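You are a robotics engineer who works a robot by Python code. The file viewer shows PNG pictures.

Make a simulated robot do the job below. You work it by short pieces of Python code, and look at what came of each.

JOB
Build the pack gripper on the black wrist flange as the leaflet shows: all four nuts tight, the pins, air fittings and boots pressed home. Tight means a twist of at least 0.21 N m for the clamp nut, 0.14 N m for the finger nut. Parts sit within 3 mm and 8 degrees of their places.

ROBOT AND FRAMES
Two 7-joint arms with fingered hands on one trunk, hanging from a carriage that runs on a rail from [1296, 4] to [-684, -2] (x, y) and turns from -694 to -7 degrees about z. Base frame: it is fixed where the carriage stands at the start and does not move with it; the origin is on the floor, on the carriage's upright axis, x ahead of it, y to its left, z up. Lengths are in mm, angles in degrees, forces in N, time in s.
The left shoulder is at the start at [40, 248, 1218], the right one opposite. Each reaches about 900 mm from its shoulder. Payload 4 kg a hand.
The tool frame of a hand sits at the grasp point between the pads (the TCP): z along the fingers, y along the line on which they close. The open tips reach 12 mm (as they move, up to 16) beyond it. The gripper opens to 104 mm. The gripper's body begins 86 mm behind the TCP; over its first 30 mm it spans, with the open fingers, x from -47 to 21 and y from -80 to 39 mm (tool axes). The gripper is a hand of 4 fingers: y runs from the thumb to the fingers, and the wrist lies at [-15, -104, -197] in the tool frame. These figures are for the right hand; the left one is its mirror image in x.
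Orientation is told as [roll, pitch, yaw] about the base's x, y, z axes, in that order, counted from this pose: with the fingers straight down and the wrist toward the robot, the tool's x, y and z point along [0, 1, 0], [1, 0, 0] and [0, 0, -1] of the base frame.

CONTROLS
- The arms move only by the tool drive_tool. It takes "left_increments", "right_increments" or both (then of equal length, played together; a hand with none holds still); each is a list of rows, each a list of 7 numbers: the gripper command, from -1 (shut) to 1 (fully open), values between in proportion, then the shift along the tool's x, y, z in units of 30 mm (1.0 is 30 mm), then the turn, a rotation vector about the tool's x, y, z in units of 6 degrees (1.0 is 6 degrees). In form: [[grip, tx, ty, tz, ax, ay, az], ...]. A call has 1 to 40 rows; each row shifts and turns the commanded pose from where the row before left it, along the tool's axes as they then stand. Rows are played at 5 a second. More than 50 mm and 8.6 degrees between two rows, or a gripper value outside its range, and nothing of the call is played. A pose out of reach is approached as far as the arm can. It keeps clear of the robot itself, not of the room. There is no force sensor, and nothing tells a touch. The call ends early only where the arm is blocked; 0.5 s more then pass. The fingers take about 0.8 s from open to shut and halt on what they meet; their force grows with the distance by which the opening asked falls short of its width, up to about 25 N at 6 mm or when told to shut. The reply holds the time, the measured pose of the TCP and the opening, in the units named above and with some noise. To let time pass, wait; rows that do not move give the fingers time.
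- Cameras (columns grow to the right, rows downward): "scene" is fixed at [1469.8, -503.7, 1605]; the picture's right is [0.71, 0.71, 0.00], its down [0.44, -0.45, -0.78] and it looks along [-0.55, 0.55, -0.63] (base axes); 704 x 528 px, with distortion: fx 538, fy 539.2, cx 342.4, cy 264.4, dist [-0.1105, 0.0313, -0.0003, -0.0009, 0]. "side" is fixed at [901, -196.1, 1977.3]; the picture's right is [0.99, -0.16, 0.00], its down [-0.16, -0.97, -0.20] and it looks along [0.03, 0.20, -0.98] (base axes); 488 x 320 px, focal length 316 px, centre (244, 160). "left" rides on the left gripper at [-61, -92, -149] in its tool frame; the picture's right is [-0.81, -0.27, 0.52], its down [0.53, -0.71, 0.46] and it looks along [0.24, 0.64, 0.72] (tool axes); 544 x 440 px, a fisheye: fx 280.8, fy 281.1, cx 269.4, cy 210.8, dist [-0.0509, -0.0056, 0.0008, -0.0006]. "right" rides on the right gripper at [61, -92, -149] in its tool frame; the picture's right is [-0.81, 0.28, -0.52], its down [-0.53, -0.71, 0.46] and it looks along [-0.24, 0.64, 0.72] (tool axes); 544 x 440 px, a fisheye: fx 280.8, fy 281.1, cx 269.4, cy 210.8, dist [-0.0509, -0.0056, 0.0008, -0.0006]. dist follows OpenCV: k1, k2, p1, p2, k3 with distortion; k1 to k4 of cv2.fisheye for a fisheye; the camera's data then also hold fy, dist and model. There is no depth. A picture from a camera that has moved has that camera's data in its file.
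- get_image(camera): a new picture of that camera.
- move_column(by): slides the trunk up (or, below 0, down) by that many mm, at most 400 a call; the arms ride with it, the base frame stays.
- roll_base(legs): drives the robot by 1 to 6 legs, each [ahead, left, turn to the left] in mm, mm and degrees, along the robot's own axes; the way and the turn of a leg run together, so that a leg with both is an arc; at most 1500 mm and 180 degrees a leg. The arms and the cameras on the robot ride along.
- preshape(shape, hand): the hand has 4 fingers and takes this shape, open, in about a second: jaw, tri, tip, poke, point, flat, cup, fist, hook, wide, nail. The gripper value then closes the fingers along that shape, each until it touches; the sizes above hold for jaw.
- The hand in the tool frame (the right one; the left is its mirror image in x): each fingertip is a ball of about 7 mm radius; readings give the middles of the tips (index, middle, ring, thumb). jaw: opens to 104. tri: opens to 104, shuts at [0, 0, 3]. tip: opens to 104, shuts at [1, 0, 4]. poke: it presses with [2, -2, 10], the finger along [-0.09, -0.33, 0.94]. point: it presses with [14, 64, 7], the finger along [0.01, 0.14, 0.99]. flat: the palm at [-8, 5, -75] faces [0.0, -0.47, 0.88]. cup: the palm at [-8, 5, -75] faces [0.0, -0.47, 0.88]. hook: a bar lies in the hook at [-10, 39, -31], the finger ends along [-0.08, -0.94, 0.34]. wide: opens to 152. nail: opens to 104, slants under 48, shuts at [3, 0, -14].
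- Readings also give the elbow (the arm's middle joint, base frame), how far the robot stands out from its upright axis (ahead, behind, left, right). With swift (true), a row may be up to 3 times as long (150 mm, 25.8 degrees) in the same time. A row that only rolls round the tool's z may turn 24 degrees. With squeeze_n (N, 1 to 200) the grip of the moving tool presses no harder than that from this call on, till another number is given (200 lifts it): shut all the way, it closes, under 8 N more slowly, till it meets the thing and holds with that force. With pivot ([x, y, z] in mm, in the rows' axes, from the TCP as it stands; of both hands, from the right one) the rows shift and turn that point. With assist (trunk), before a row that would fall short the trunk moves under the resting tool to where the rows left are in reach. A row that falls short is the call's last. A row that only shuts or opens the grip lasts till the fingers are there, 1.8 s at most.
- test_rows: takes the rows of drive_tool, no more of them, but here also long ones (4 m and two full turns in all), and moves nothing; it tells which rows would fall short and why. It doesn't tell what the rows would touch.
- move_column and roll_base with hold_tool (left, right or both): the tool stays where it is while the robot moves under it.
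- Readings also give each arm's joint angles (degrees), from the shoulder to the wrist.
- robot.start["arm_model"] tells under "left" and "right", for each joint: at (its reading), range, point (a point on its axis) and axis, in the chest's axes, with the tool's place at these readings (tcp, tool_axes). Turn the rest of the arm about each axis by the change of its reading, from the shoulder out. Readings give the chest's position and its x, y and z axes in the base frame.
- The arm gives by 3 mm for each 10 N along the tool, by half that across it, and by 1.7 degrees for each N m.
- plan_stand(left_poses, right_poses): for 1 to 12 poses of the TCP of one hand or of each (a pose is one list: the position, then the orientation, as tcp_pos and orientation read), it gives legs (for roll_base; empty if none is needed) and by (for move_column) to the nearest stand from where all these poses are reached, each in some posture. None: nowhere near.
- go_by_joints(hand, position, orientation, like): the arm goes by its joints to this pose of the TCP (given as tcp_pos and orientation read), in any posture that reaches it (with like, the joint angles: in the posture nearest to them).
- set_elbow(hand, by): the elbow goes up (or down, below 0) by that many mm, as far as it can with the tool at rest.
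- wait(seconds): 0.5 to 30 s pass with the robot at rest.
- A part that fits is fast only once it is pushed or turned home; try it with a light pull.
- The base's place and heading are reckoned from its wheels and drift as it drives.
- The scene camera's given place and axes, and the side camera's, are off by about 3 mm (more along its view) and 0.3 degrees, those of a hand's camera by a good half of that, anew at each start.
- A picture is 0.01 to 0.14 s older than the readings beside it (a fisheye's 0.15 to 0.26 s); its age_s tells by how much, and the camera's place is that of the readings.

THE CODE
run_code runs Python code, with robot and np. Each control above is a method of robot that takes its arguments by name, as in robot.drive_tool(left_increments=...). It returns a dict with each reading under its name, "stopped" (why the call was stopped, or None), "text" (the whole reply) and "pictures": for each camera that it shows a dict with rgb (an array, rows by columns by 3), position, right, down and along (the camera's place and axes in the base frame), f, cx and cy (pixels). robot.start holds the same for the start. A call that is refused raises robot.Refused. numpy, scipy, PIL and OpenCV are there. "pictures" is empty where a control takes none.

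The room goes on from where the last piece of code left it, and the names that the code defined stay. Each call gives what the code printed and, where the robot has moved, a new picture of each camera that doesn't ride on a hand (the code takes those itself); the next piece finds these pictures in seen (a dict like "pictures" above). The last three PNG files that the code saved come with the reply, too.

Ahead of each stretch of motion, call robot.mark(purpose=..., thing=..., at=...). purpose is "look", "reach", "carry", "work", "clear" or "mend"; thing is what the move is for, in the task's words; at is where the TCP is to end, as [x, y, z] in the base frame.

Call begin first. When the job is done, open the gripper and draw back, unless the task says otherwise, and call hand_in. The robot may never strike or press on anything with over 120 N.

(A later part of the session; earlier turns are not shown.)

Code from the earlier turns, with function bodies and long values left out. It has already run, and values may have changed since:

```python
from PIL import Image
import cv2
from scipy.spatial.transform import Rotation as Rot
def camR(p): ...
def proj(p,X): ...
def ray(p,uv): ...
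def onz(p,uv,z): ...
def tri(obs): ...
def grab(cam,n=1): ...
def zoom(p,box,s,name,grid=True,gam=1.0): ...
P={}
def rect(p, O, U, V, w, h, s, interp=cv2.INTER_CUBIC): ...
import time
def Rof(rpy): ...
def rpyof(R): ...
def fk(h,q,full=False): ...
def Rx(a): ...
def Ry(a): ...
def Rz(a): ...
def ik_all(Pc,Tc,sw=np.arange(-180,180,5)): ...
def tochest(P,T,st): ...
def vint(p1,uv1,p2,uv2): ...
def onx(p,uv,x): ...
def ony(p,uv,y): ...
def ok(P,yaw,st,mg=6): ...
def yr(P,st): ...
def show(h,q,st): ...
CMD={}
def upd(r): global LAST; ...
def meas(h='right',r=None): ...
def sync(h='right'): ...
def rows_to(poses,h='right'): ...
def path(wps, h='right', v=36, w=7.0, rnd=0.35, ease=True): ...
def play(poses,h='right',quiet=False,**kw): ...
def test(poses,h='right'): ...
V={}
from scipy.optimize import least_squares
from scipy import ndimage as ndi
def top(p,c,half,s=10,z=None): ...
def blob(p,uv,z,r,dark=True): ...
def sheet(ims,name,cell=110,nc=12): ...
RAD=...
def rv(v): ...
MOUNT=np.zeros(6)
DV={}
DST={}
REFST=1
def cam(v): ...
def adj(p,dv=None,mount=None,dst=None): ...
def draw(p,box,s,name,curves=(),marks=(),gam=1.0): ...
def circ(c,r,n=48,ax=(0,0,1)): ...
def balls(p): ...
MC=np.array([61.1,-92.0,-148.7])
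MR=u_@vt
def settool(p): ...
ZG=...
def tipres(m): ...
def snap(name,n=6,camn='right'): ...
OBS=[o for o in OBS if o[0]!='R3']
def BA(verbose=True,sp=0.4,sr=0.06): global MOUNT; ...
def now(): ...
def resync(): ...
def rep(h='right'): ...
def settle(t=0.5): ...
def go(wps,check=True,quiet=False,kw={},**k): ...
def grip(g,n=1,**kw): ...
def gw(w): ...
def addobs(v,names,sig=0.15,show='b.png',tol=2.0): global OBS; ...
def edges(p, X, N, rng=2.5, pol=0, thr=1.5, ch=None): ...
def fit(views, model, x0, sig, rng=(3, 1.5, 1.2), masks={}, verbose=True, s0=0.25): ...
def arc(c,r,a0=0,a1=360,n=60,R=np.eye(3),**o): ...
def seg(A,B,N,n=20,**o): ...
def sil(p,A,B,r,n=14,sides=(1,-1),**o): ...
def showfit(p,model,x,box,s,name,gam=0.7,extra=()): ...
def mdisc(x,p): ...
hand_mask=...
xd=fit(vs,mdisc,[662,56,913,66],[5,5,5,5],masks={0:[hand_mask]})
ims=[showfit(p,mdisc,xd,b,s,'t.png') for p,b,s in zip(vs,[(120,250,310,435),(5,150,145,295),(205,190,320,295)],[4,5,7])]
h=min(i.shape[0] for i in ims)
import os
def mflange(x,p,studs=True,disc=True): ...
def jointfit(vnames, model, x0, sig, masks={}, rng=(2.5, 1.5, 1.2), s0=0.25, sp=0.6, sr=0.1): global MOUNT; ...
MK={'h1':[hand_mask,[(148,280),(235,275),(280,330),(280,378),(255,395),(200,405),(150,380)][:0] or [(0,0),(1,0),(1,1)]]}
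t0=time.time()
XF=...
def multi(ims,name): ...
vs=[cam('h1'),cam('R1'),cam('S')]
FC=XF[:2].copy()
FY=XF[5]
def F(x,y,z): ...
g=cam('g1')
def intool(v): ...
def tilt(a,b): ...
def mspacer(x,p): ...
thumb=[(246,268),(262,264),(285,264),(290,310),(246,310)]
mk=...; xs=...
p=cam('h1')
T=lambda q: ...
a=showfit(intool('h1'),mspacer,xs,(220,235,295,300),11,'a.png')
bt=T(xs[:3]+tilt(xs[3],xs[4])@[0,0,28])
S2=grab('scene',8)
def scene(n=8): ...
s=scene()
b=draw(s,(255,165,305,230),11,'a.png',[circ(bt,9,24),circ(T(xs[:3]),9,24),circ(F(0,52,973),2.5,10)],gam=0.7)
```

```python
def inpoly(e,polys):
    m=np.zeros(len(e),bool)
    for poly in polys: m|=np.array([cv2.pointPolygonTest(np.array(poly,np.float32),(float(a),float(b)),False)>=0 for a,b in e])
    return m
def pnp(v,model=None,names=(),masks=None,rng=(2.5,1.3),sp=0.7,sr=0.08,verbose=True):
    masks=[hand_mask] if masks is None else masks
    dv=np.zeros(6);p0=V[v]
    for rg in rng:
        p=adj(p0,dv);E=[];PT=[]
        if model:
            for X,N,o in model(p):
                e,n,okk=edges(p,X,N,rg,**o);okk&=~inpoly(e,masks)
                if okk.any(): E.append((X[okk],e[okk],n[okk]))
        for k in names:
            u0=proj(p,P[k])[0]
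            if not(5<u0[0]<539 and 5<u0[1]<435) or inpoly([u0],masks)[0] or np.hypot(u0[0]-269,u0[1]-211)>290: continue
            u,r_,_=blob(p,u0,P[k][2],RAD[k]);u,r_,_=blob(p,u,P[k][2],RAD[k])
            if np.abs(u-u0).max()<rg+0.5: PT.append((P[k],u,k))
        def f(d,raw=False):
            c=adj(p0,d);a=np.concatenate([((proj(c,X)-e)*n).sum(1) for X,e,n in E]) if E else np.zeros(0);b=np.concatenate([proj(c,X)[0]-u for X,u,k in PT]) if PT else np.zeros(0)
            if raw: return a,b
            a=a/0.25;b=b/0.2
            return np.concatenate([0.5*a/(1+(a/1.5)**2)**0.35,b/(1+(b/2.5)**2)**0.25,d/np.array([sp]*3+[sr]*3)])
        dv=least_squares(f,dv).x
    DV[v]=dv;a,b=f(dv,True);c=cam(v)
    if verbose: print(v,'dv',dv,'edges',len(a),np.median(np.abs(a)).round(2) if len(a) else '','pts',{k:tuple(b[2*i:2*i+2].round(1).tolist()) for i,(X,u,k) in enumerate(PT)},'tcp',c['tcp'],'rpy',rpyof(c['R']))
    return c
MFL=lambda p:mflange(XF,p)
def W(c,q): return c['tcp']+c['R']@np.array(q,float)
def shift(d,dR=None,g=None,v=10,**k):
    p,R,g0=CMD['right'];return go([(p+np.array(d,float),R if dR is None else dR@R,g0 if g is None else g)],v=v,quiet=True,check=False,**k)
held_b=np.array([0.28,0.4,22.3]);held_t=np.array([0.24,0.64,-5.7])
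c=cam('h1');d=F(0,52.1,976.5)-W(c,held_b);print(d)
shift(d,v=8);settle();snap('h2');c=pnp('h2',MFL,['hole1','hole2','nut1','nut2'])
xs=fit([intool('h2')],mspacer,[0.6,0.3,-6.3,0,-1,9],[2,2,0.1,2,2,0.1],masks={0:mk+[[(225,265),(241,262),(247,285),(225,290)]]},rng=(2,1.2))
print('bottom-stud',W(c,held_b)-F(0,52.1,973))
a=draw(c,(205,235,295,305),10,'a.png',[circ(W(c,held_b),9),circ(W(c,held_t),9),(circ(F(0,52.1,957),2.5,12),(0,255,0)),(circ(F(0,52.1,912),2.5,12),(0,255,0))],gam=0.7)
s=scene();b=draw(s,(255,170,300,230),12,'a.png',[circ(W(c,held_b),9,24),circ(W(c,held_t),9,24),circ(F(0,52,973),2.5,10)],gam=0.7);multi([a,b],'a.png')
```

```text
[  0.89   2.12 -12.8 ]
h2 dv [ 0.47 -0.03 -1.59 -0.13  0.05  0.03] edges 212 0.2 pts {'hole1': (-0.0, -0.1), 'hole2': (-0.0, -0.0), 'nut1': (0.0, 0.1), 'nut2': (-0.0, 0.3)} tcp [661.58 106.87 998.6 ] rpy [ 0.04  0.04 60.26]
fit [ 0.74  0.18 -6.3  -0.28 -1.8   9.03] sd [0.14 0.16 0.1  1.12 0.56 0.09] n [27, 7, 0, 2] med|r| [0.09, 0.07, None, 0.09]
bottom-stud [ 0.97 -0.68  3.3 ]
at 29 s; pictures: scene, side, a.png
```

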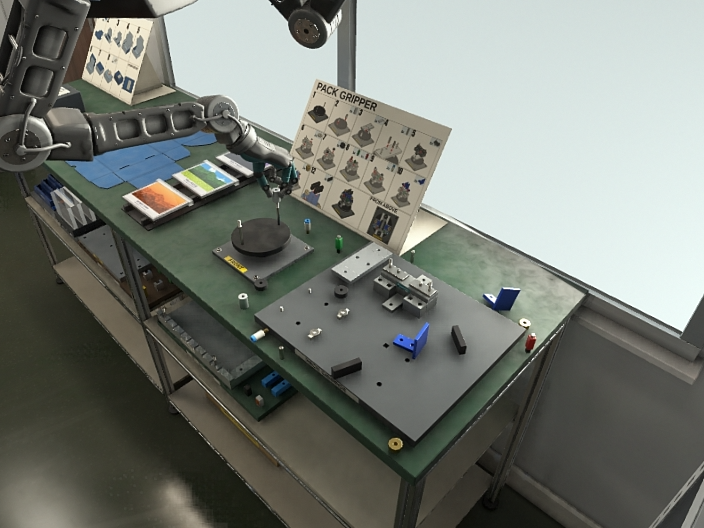

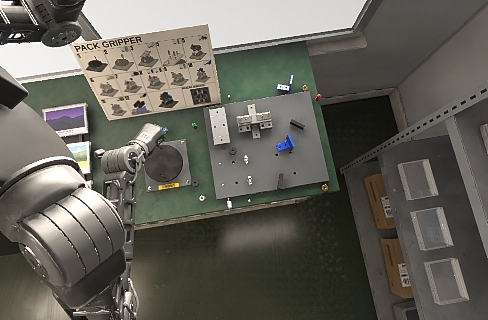

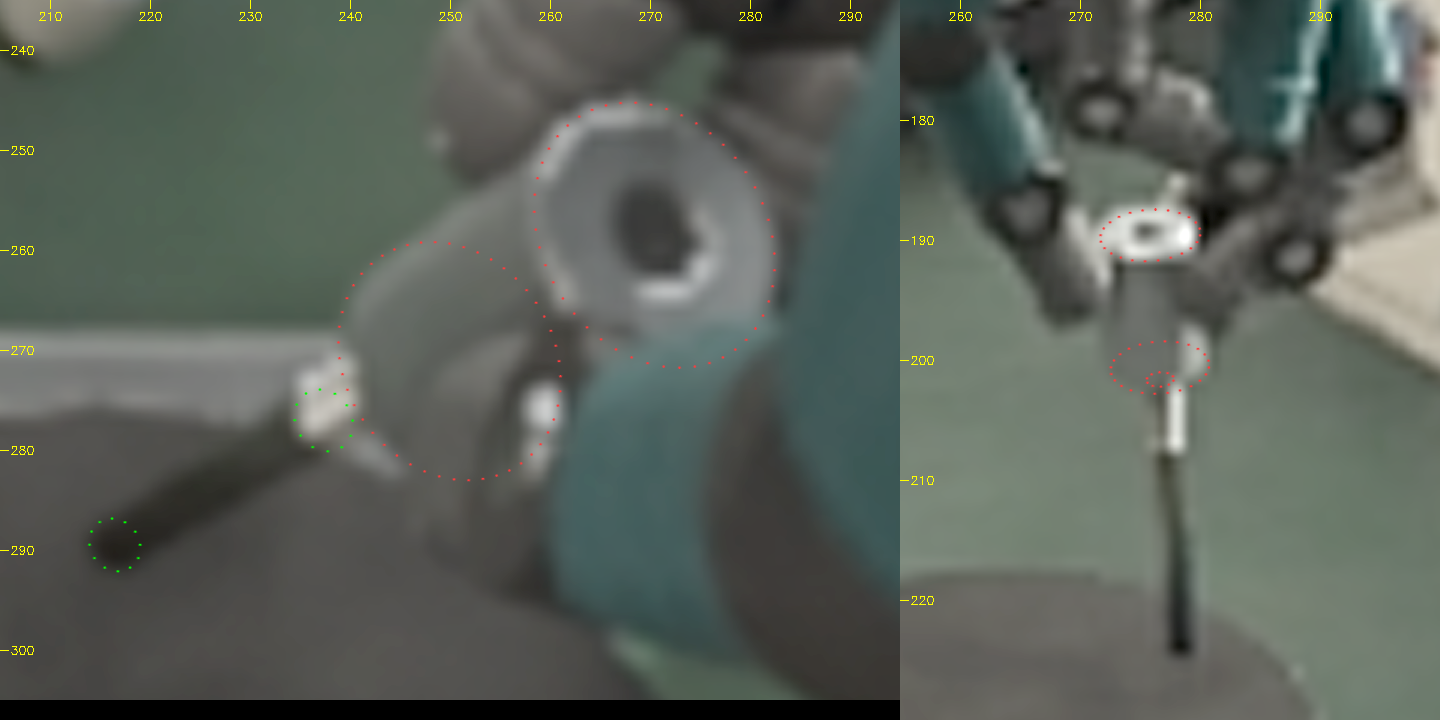

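```python
shift([-0.97,0.68,-2],v=8);settle();snap('h3');c=pnp('h3',MFL,['hole1','hole2','nut1','nut2']);e=W(c,held_b)-F(0,52.1,973);print('bottom-stud',e)
if np.hypot(*e[:2])<0.7:
    shift([-e[0]*0.7,-e[1]*0.7,-9],v=3);settle();snap('h4');c=pnp('h4',MFL,['hole1','hole2','nut1','nut2']);e=W(c,held_b)-F(0,52.1,973);print('bottom-stud',e);rep()
a=draw(c,(205,235,295,305),10,'a.png',[circ(W(c,held_b),9),circ(W(c,held_t),9),(circ(F(0,52.1,957),2.5,12),(0,255,0)),(circ(F(0,52.1,912),2.5,12),(0,255,0))],gam=0.7)
s=scene();b=draw(s,(255,170,300,230),12,'a.png',[circ(W(c,held_b),9,24),circ(W(c,held_t),9,24),circ(F(0,52,973),2.5,10)],gam=0.7);multi([a,b],'a.png')
```

```text
h3 dv [ 0.83  1.27 -2.21 -0.06  0.04  0.01] edges 211 0.21 pts {'hole1': (-0.0, 0.1), 'hole2': (-0.1, -0.1), 'nut1': (-0.0, 0.0), 'nut2': (-0.0, 0.1)} tcp [660.79 107.46 996.82] rpy [ 0.13  0.04 60.26]
bottom-stud [ 0.15 -0.07  1.52]
h4 dv [ 0.76  1.11 -0.25 -0.11 -0.02 -0.02] edges 200 0.2 pts {'hole1': (-0.0, -0.0), 'hole2': (-0.0, 0.1), 'nut1': (0.0, -0.0), 'nut2': (0.1, 0.2)} tcp [660.55 107.85 987.67] rpy [ 0.1   0.02 60.24]
bottom-stud [-0.08  0.32 -7.63]
t 32.0 tcp [659.79 106.74 987.92] rpy [ 0.17 -0.06 60.26] err [-2.03 -3.11 -0.27] [0.14 0.12 0.26] w 8.7 q [-35.1, 17.6, -43.1, 118.0, -31.4, -48.0, 32.2] Lelb [518.5, 363.4, 1287.0] chest z 1539.9
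  tips [[9.1, 11.2, 3.9], [-9.1, 11.2, 2.9], [-25.1, -3.9, -66.0], [0.6, -11.8, 3.5]]
at 32 s; pictures: scene, side, a.png
```

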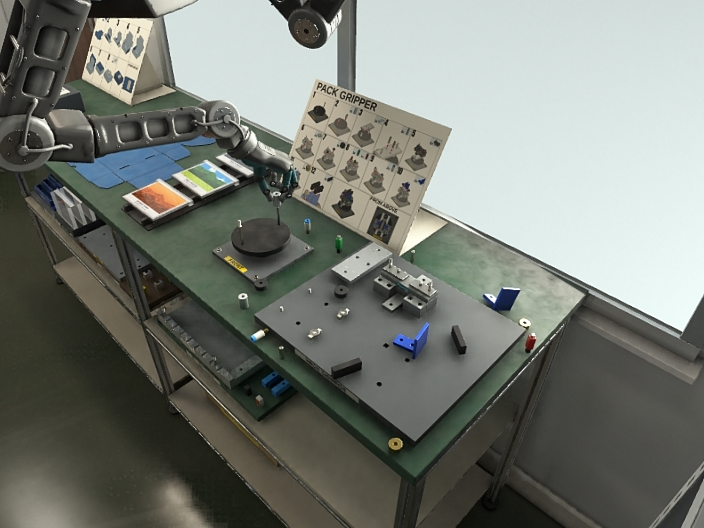

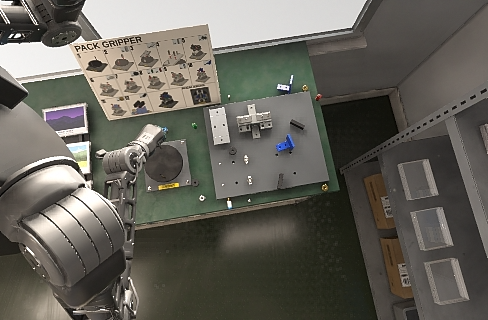

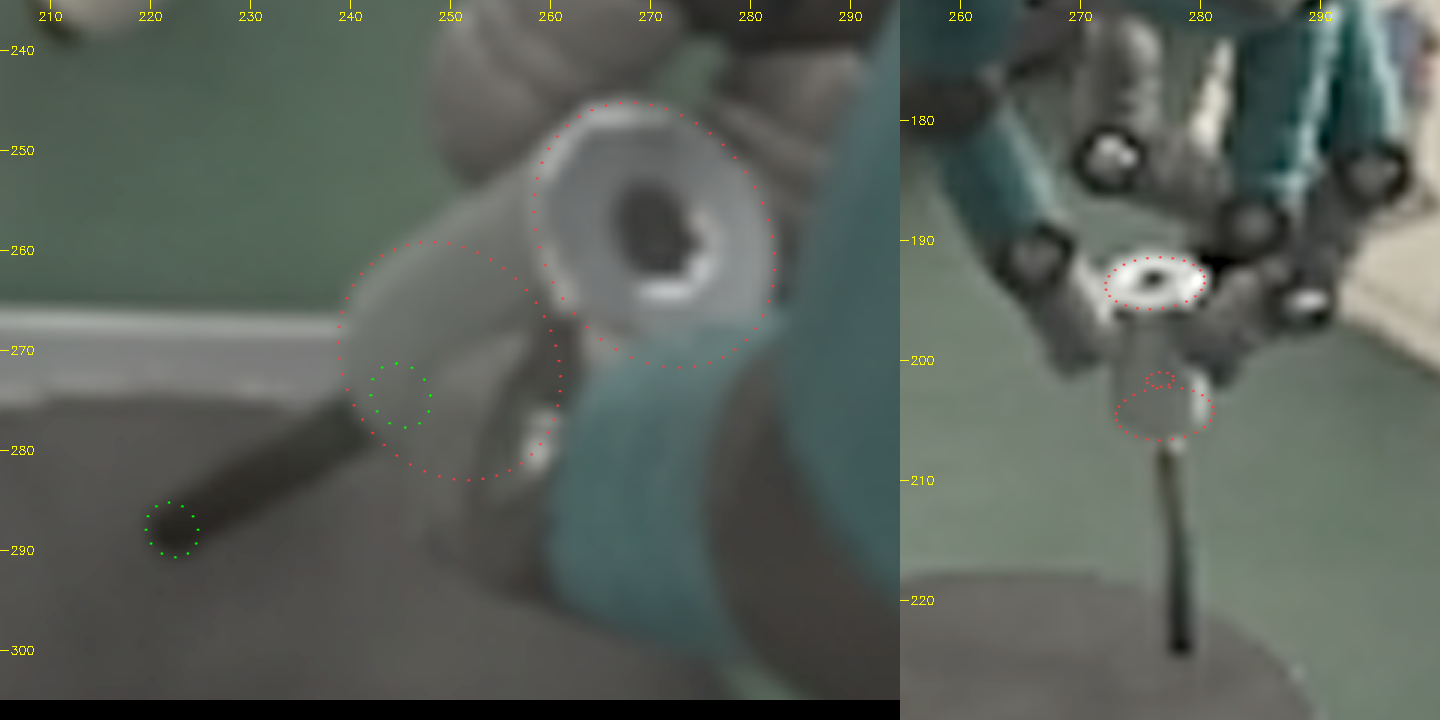

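```python
def setcmd(c): CMD['right']=[np.array(c['tcp']),np.array(c['R']),CMD['right'][2]]
setcmd(c)
robot.mark(purpose='carry',thing='spacer',at=[660.5,107.7,934.5])
shift([0,-0.3,-(965.37-912.2)],v=14)
robot.mark(purpose='clear',thing='spacer',at=[660.5,107.7,1000])
grip(gw(30),2)
p0,R,g=CMD['right'];R=Rof([0,0,60]);T=np.array([773.3,-82.3,888-6])-R@[0,0.8,0]
robot.mark(purpose='reach',thing='spacer',at=list(T))
go([(p0+[0,0,62],R,gw(32)),([700,70,1003],R,gw(36)),(T+[-8,15,75],R,gw(38)),(T+[0,0,35],R,gw(38)),(T,R,gw(38))],v=30,quiet=True);settle()
snap('g3');c=pnp('g3',MFL,['hole1','hole2','nut1','nut2','spacer1_top'])
zoom(c,(0,0,544,440),2,'b.png',gam=0.8)
draw(c,(200,200,330,330),7,'a.png',[circ(P['spacer1_top'],9)]+balls(c),gam=0.8);print(c['R'].T@(P['spacer1_top']-c['tcp']),c['tcp']-CMD['right'][0])
```

```text
g3 dv [ 1.03 -1.57 -1.24 -0.13 -0.01  0.03] edges 160 0.49 pts {'nut1': (0.2, -0.0), 'nut2': (0.0, 0.1)} tcp [773.12 -83.47 882.57] rpy [ 0.08  0.   60.28]
[ 0.46  1.14 -5.4 ] [ 0.22 -0.48  0.57]
at 38 s; pictures: scene, side, b.png, a.png
```

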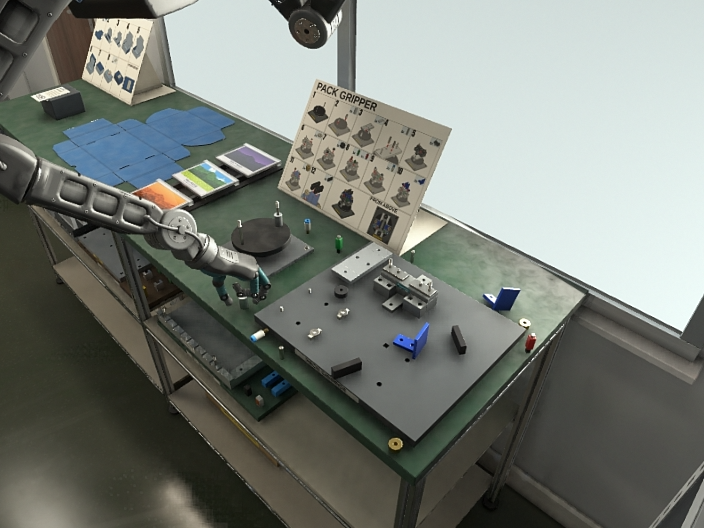

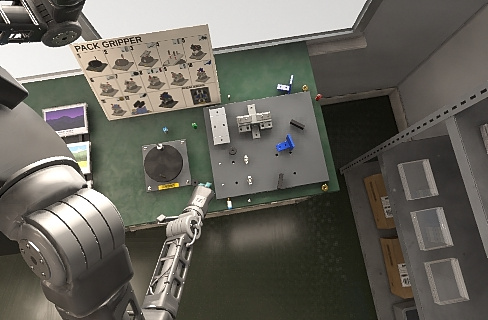

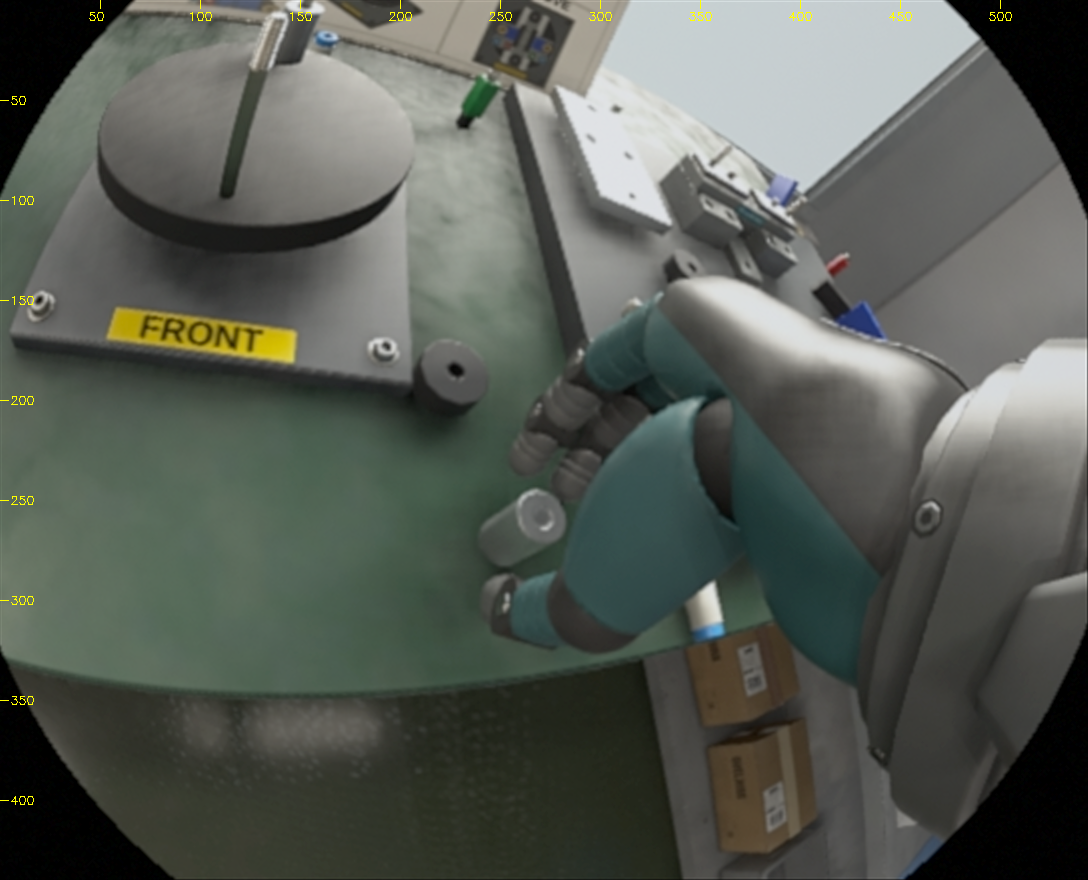

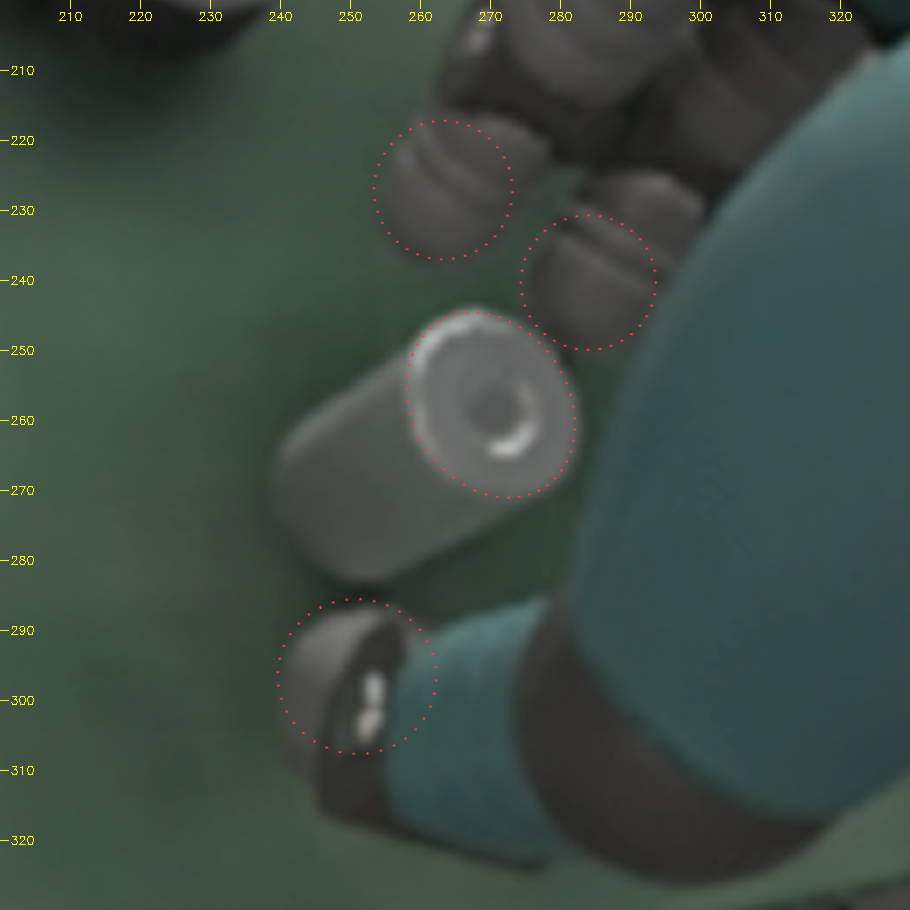

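```python
ref=fit([intool('g3')],mspacer,[0.4,1.1,-5.4,0,0,9],[2,2,0.05,2,2,0.1],rng=(2,1.2))
setcmd(c);grip(-1,1,squeeze_n=10)
p0,R,g=CMD['right'];R=Rof([0,0,60]);T=F(0,-52.1,977)-R@[0.3,0.6,22.6]
robot.mark(purpose='carry',thing='spacer',at=list(T))
go([(p0+[0,0,45],R,-1),([735,-50,1000],R,-1),(T+[12,-9,14],R,-1),(T,R,-1)],v=30,quiet=True);settle()
snap('h5');c=pnp('h5',MFL,['hole1','hole2','nut1','nut2'],masks=[hand_mask,[(205,255),(260,240),(262,300),(215,300)][:0] or hand_mask]);rep()
xs=fit([intool('h5')],mspacer,ref,[2,2,0.05,2,2,0.1],masks={0:mk+[[(225,265),(241,262),(247,285),(225,290)]]},rng=(2,1.2))
held_t=xs[:3];held_b=xs[:3]+tilt(xs[3]-ref[3],xs[4]-ref[4])@[0,0,28]
print('bottom-stud',W(c,held_b)-F(0,-52.1,973),held_t,held_b)
def chk(y):
    a=draw(c,(205,235,295,305),10,'a.png',[circ(W(c,held_b),9),circ(W(c,held_t),9),(circ(F(0,y,957),2.5,12),(0,255,0)),(circ(F(0,y,912),2.5,12),(0,255,0))],gam=0.7)
    s=scene();u=proj(s,F(0,y,975))[0].astype(int);b=draw(s,(u[0]-22,u[1]-30,u[0]+22,u[1]+28),12,'a.png',[circ(W(c,held_b),9,24),circ(W(c,held_t),9,24),circ(F(0,y,973),2.5,10)],gam=0.7);multi([a,b],'a.png')
chk(-52.1)
```

```text
fit [ 0.32  1.07 -5.4   0.07 -1.03  9.18] sd [0.08 0.1  0.05 0.39 0.32 0.04] n [50, 14, 14, 20] med|r| [0.12, 0.2, 0.15, 0.14]
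h5 dv [ 0.93  0.05 -1.99 -0.08 -0.02 -0.06] edges 167 0.27 pts {'hole1': (0.0, -0.3), 'nut1': (-0.3, 0.5)} tcp [660.38   2.82 999.65] rpy [ 0.03  0.04 59.7 ]
t 42.8 tcp [ 659.45    2.76 1001.64] rpy [ 0.09 -0.02 59.75] err [-1.16 -0.4   2.04] [ 0.07  0.07 -0.25] w 10.0 q [-52.8, 28.6, -33.0, 127.4, -34.1, -37.8, 36.7] Lelb [519.4, 367.3, 1286.2] chest z 1540.9
  tips [[7.9, 6.8, 3.9], [-8.6, 8.2, 3.2], [-25.4, -4.0, -66.0], [-0.7, -17.2, 1.8]]
fit [ 1.07  1.02 -5.4   0.57 -1.35  9.18] sd [0.27 0.23 0.05 1.44 1.01 0.09] n [18, 3, 0, 0] med|r| [0.33, 0.04, None, None]
bottom-stud [-0.69  0.11  4.06] [ 1.07  1.02 -5.4 ] [ 0.91  0.77 22.6 ]
at 43 s; pictures: scene, side, a.png
```

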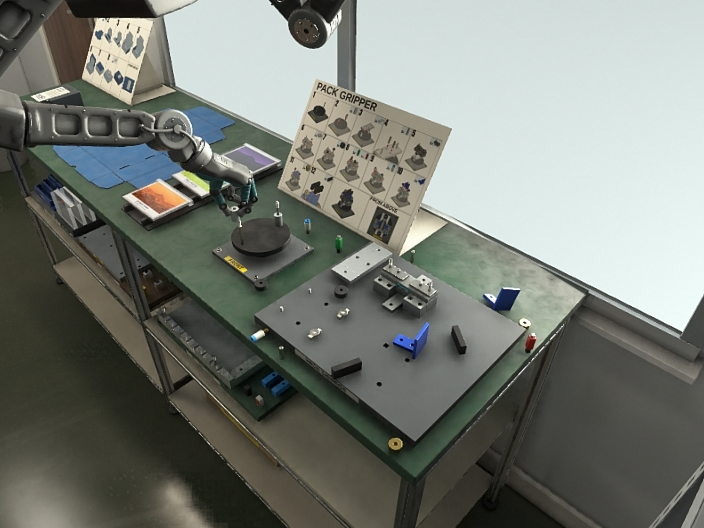

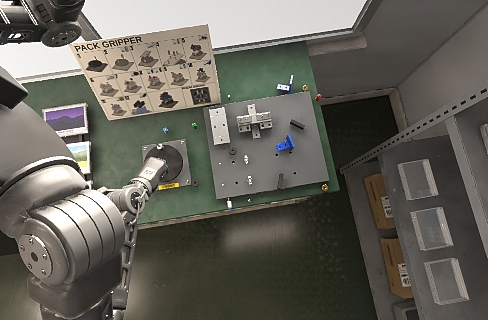

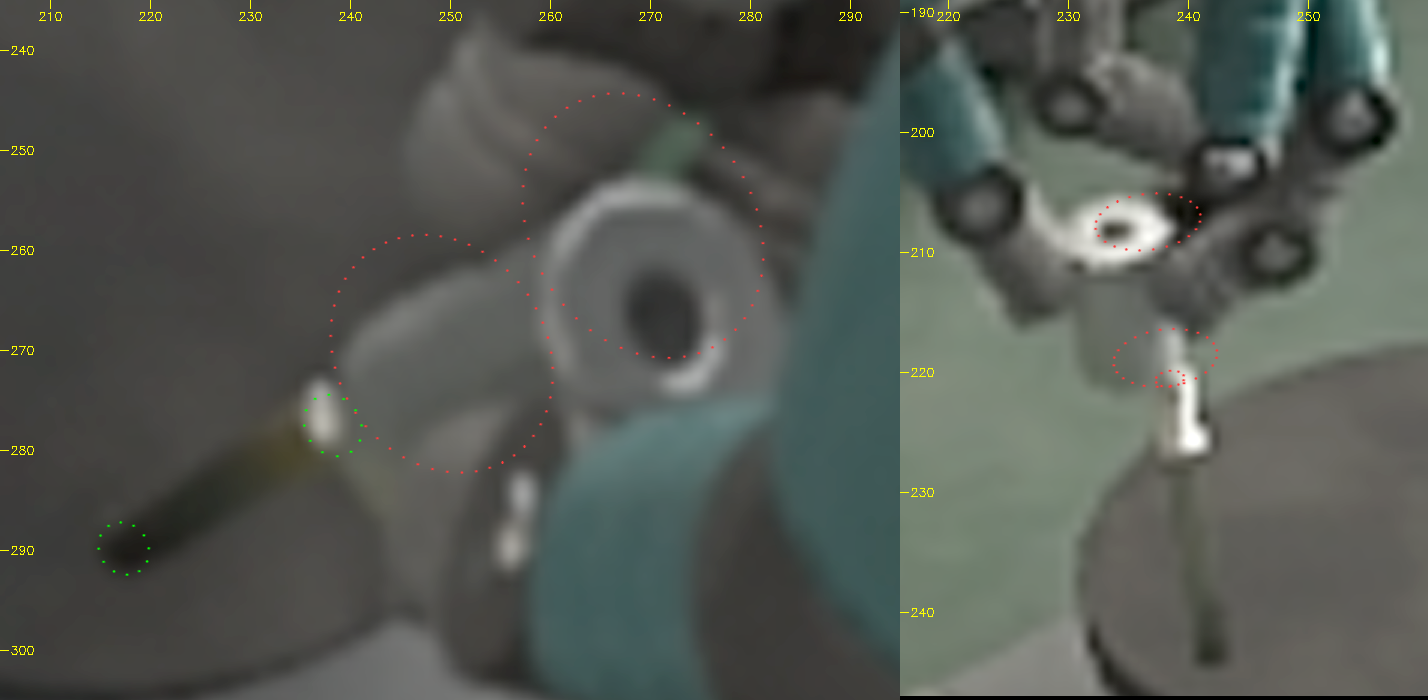

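```python
def toolview(s,c):
    q=dict(s);q['position']=c['R'].T@(s['position']-c['tcp']);q['right'],q['down'],q['along']=camR(s)@c['R'];return q
def mspacer(x,p):
    c=x[:3];M=tilt(x[3],x[4]);b=c+M@[0,0,28];az=np.degrees(np.arctan2(p['position'][1],p['position'][0]))
    return [arc(c,x[5],0,360,50,M)]+sil(p,c+M@[0,0,6],b,x[5])+[arc(b,x[5],az-85,az+85,20,M)]
pt=intool('h5');t0=onz(pt,(271.3,266.5),-5.4);print(t0)
s=scene();st=toolview(s,c)
thumb2=[(243,281),(248,275),(262,274),(285,273),(290,320),(243,320)]
xs=fit([pt,st],mspacer,[*t0,-4,-1,9.1],[2,2,1.5,4,4,0.1],masks={0:[thumb2,[(225,270),(240,271),(243,285),(225,290)]],1:[[(237.5,215),(242,215),(242,228),(237,228)],[(224,203),(229.5,207),(230,217),(224,217)],[(238.5,203),(246,203),(246,216),(238,216)]]},rng=(2.5,1.5,1.0))
multi([showfit(pt,mspacer,xs,(225,240,295,300),11,'a.png'),showfit(st,mspacer,xs,(220,195,250,232),18,'a.png')],'a.png')
```

```text
[-2.11 -4.28 -5.4 ]
fit [-1.94 -4.97 -6.26 -1.    2.01  9.15] sd [0.1  0.16 0.16 0.65 0.38 0.06] n [33, 12, 0, 5, 43, 9, 0, 12] med|r| [0.14, 0.16, None, 0.09, 0.07, 0.25, None, 0.11]
at 43 s; pictures: a.png
```

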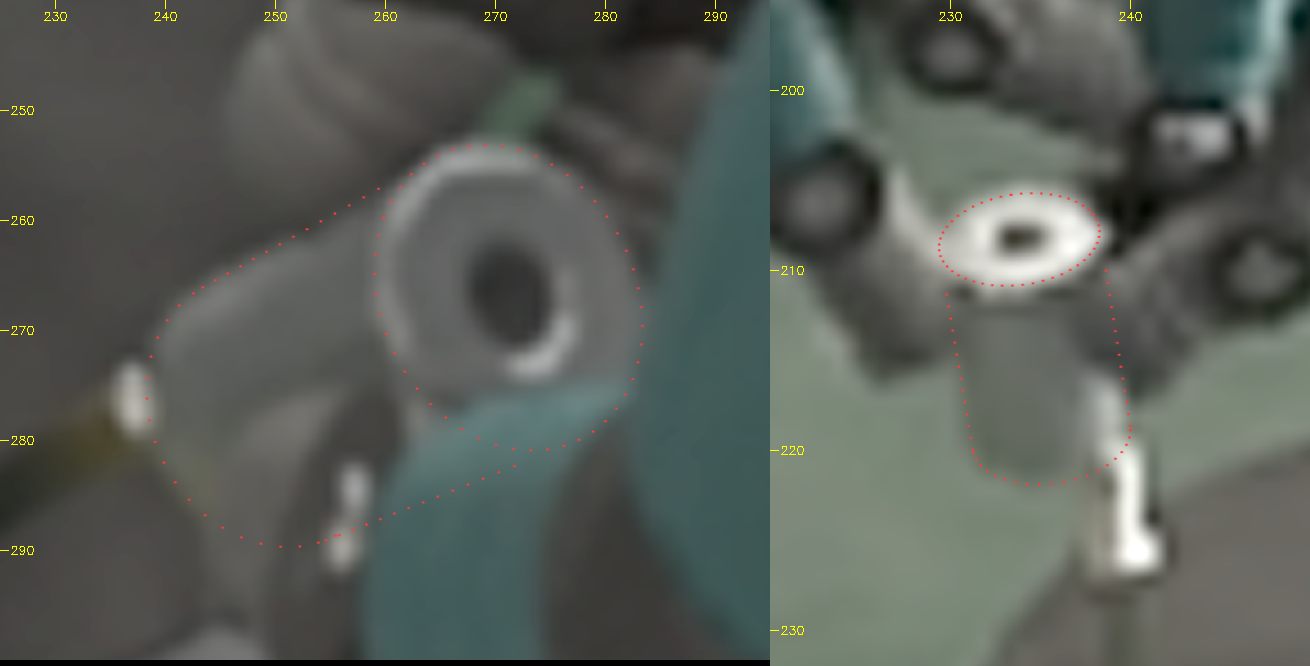

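```python
def align(c,b,a,target):
    aw=c['R']@np.array(a,float);aw/=np.linalg.norm(aw);ax=np.cross(aw,[0,0,-1.]);s=np.linalg.norm(ax)
    dR=Rot.from_rotvec(ax/max(s,1e-9)*np.arcsin(min(s,1))).as_matrix();R=dR@c['R'];return np.array(target)-R@np.array(b,float),R
held_t=xs[:3];ax_=tilt(xs[3],xs[4]+0.5)@[0,0,1];held_b=held_t+28*ax_
setcmd(c);T,R=align(c,held_b,ax_,F(0,-52.1,975));go([(T,R,-1)],v=4,quiet=True);settle()
snap('h6');c=pnp('h6',MFL,['hole1','hole2','nut1','nut2'])
pt=intool('h6');s=scene();st=toolview(s,c);d=proj(st,xs[:3])[0]-[233.9,208.3]
xs2=fit([pt,st],mspacer,xs,[2,2,0.5,4,4,0.1],masks={0:[thumb2],1:[np.array([(224,203),(229.5,207),(230,217),(224,217)])+d,np.array([(238.5,203),(246,203),(246,216),(238,216)])+d]},rng=(1.5,1.0))
print('bottom-stud',W(c,held_b)-F(0,-52.1,973));chk(-52.1)
```

```text
h6 dv [-0.48  0.58 -0.47 -0.06 -0.01 -0.  ] edges 171 0.34 pts {'hole1': (-0.1, -0.1), 'nut1': (0.1, -0.1)} tcp [661.17   8.61 996.17] rpy [-2.91  0.74 59.68]
fit [-2.12 -4.75 -6.1  -0.52  2.82  9.14] sd [0.11 0.18 0.17 0.54 0.34 0.06] n [34, 8, 0, 11, 39, 10, 7, 19] med|r| [0.14, 0.17, None, 0.18, 0.15, 0.1, 0.1, 0.14]
bottom-stud [-0.32 -0.26  1.58]
at 44 s; pictures: scene, side, a.png
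```

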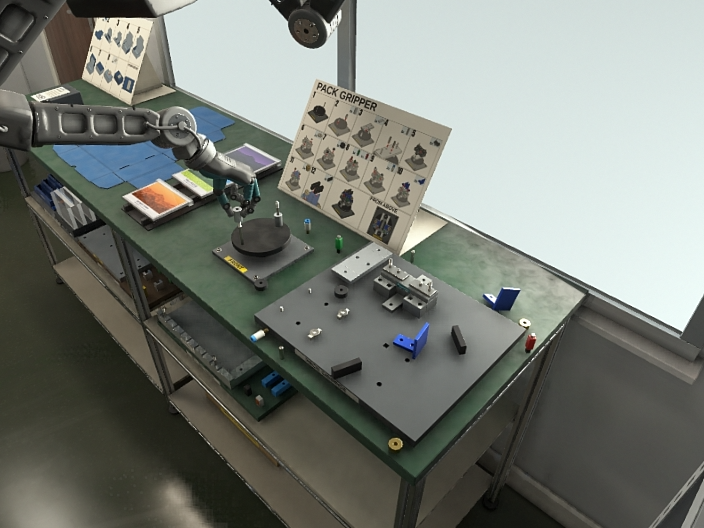

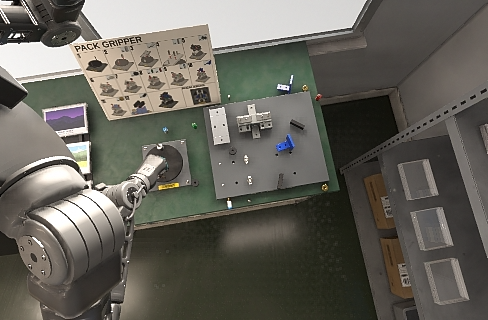

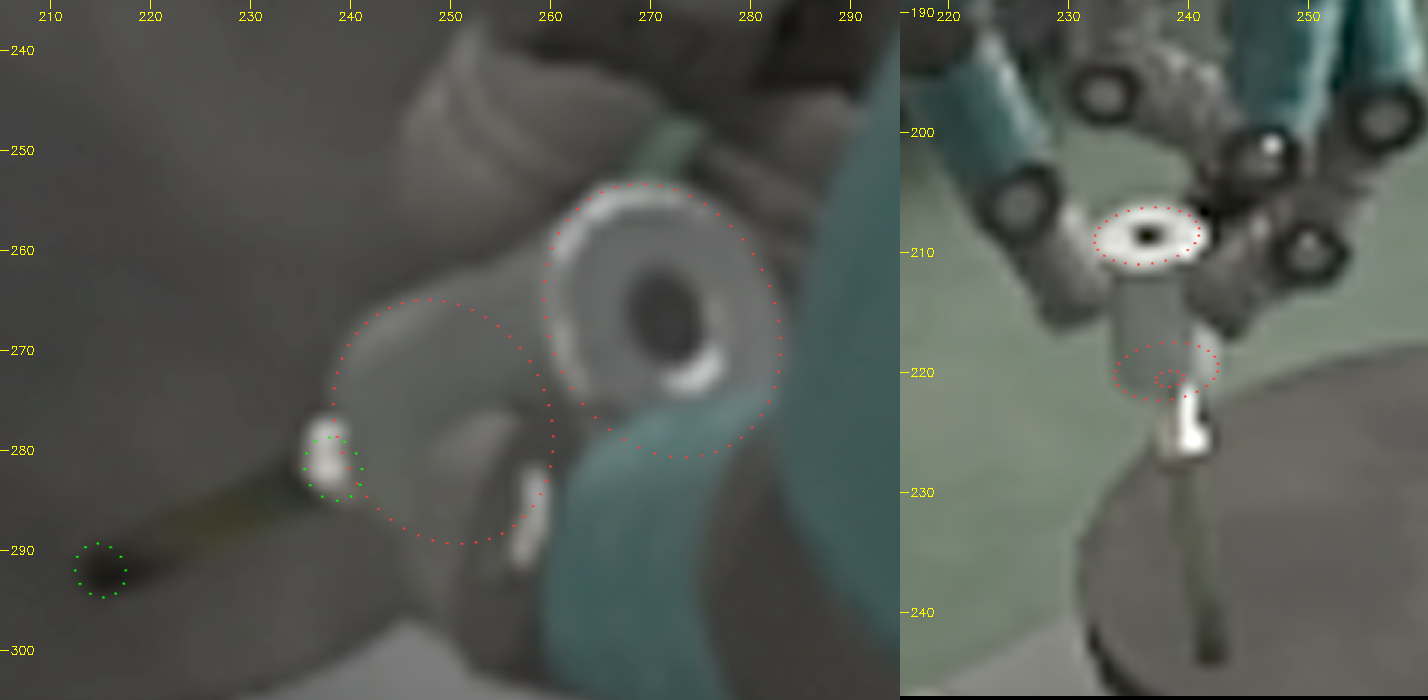

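```python
setcmd(c);p0,R,g=CMD['right']
go([(p0+[0.3,0.3,-1],R,-1),(p0+[0.3,0.3,-10],R,-1)],v=3,quiet=True,check=False);settle()
snap('h7');c=pnp('h7',MFL,['hole1','hole2','nut1','nut2']);print('bottom-stud',W(c,held_b)-F(0,-52.1,973));chk(-52.1)
```

```text
h7 dv [ 1.18 -0.45 -0.01 -0.11 -0.07 -0.11] edges 167 0.25 pts {'hole1': (0.0, 0.0), 'nut1': (0.1, 0.1)} tcp [661.83   9.59 986.38] rpy [-2.9   0.84 59.69]
bottom-stud [ 0.32  0.69 -8.2 ]
at 46 s; pictures: scene, side, a.png
```

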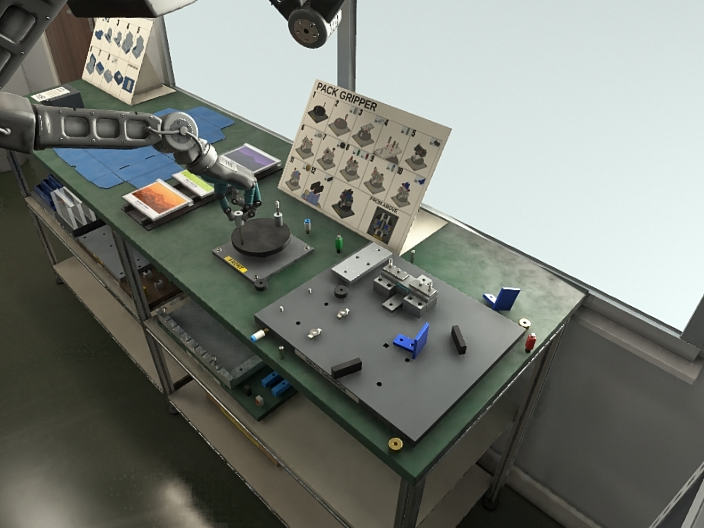

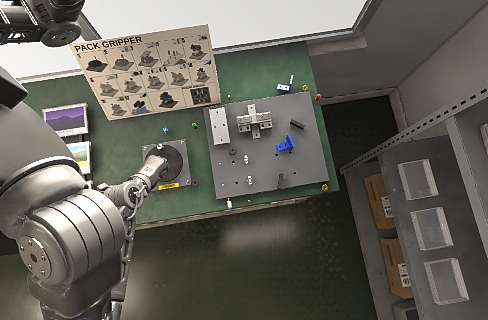

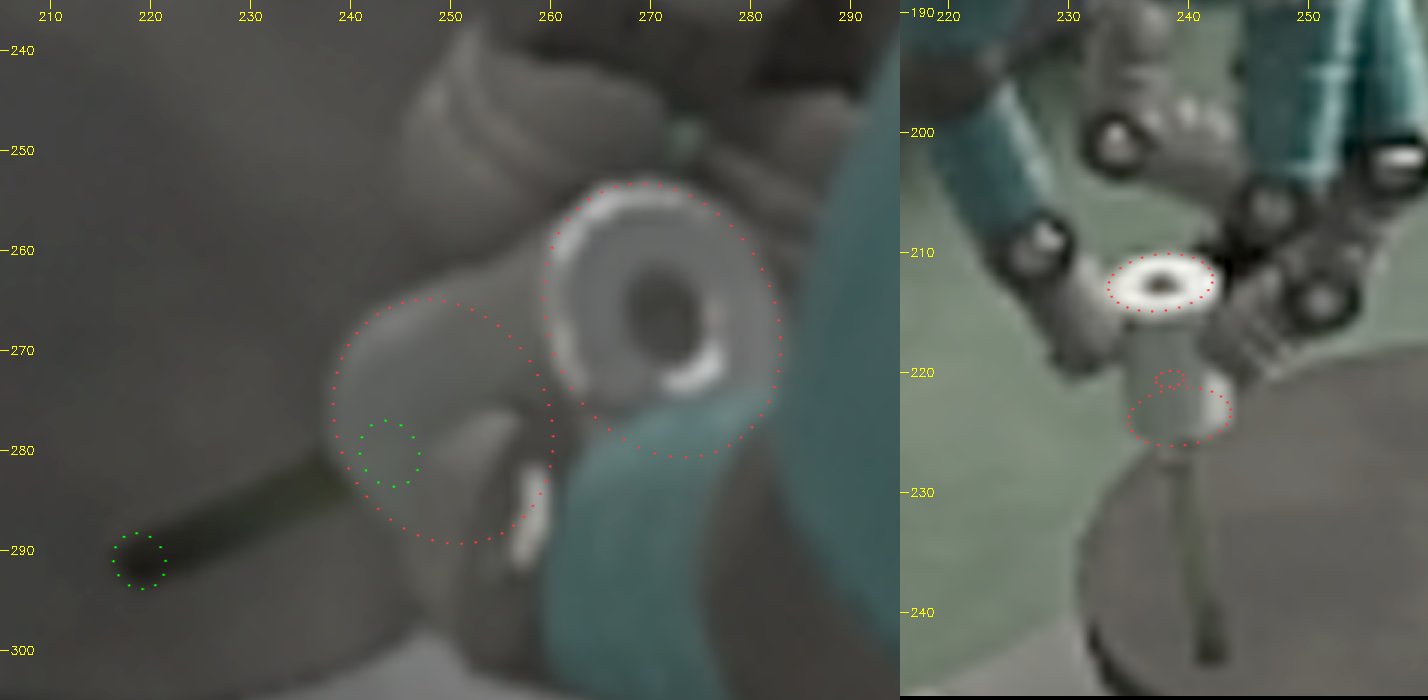

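```python
setcmd(c);p0,R,g=CMD['right']
robot.mark(purpose='carry',thing='spacer',at=list(p0+[0,0,-52.5]))
shift([-0.2,-0.5,-(964.8-912.2)],v=14)
robot.mark(purpose='clear',thing='spacer',at=list(p0+[0,0,12]))
grip(gw(32),2)
multi([zoom(V['g3'],(260,30,420,150),7,'a.png',gam=0.8)],'a.png')
zoom(V['g1'],(0,100,250,330),5.5,'b.png',gam=0.8);
```

```text
at 49 s; pictures: scene, side, a.png, b.png
```

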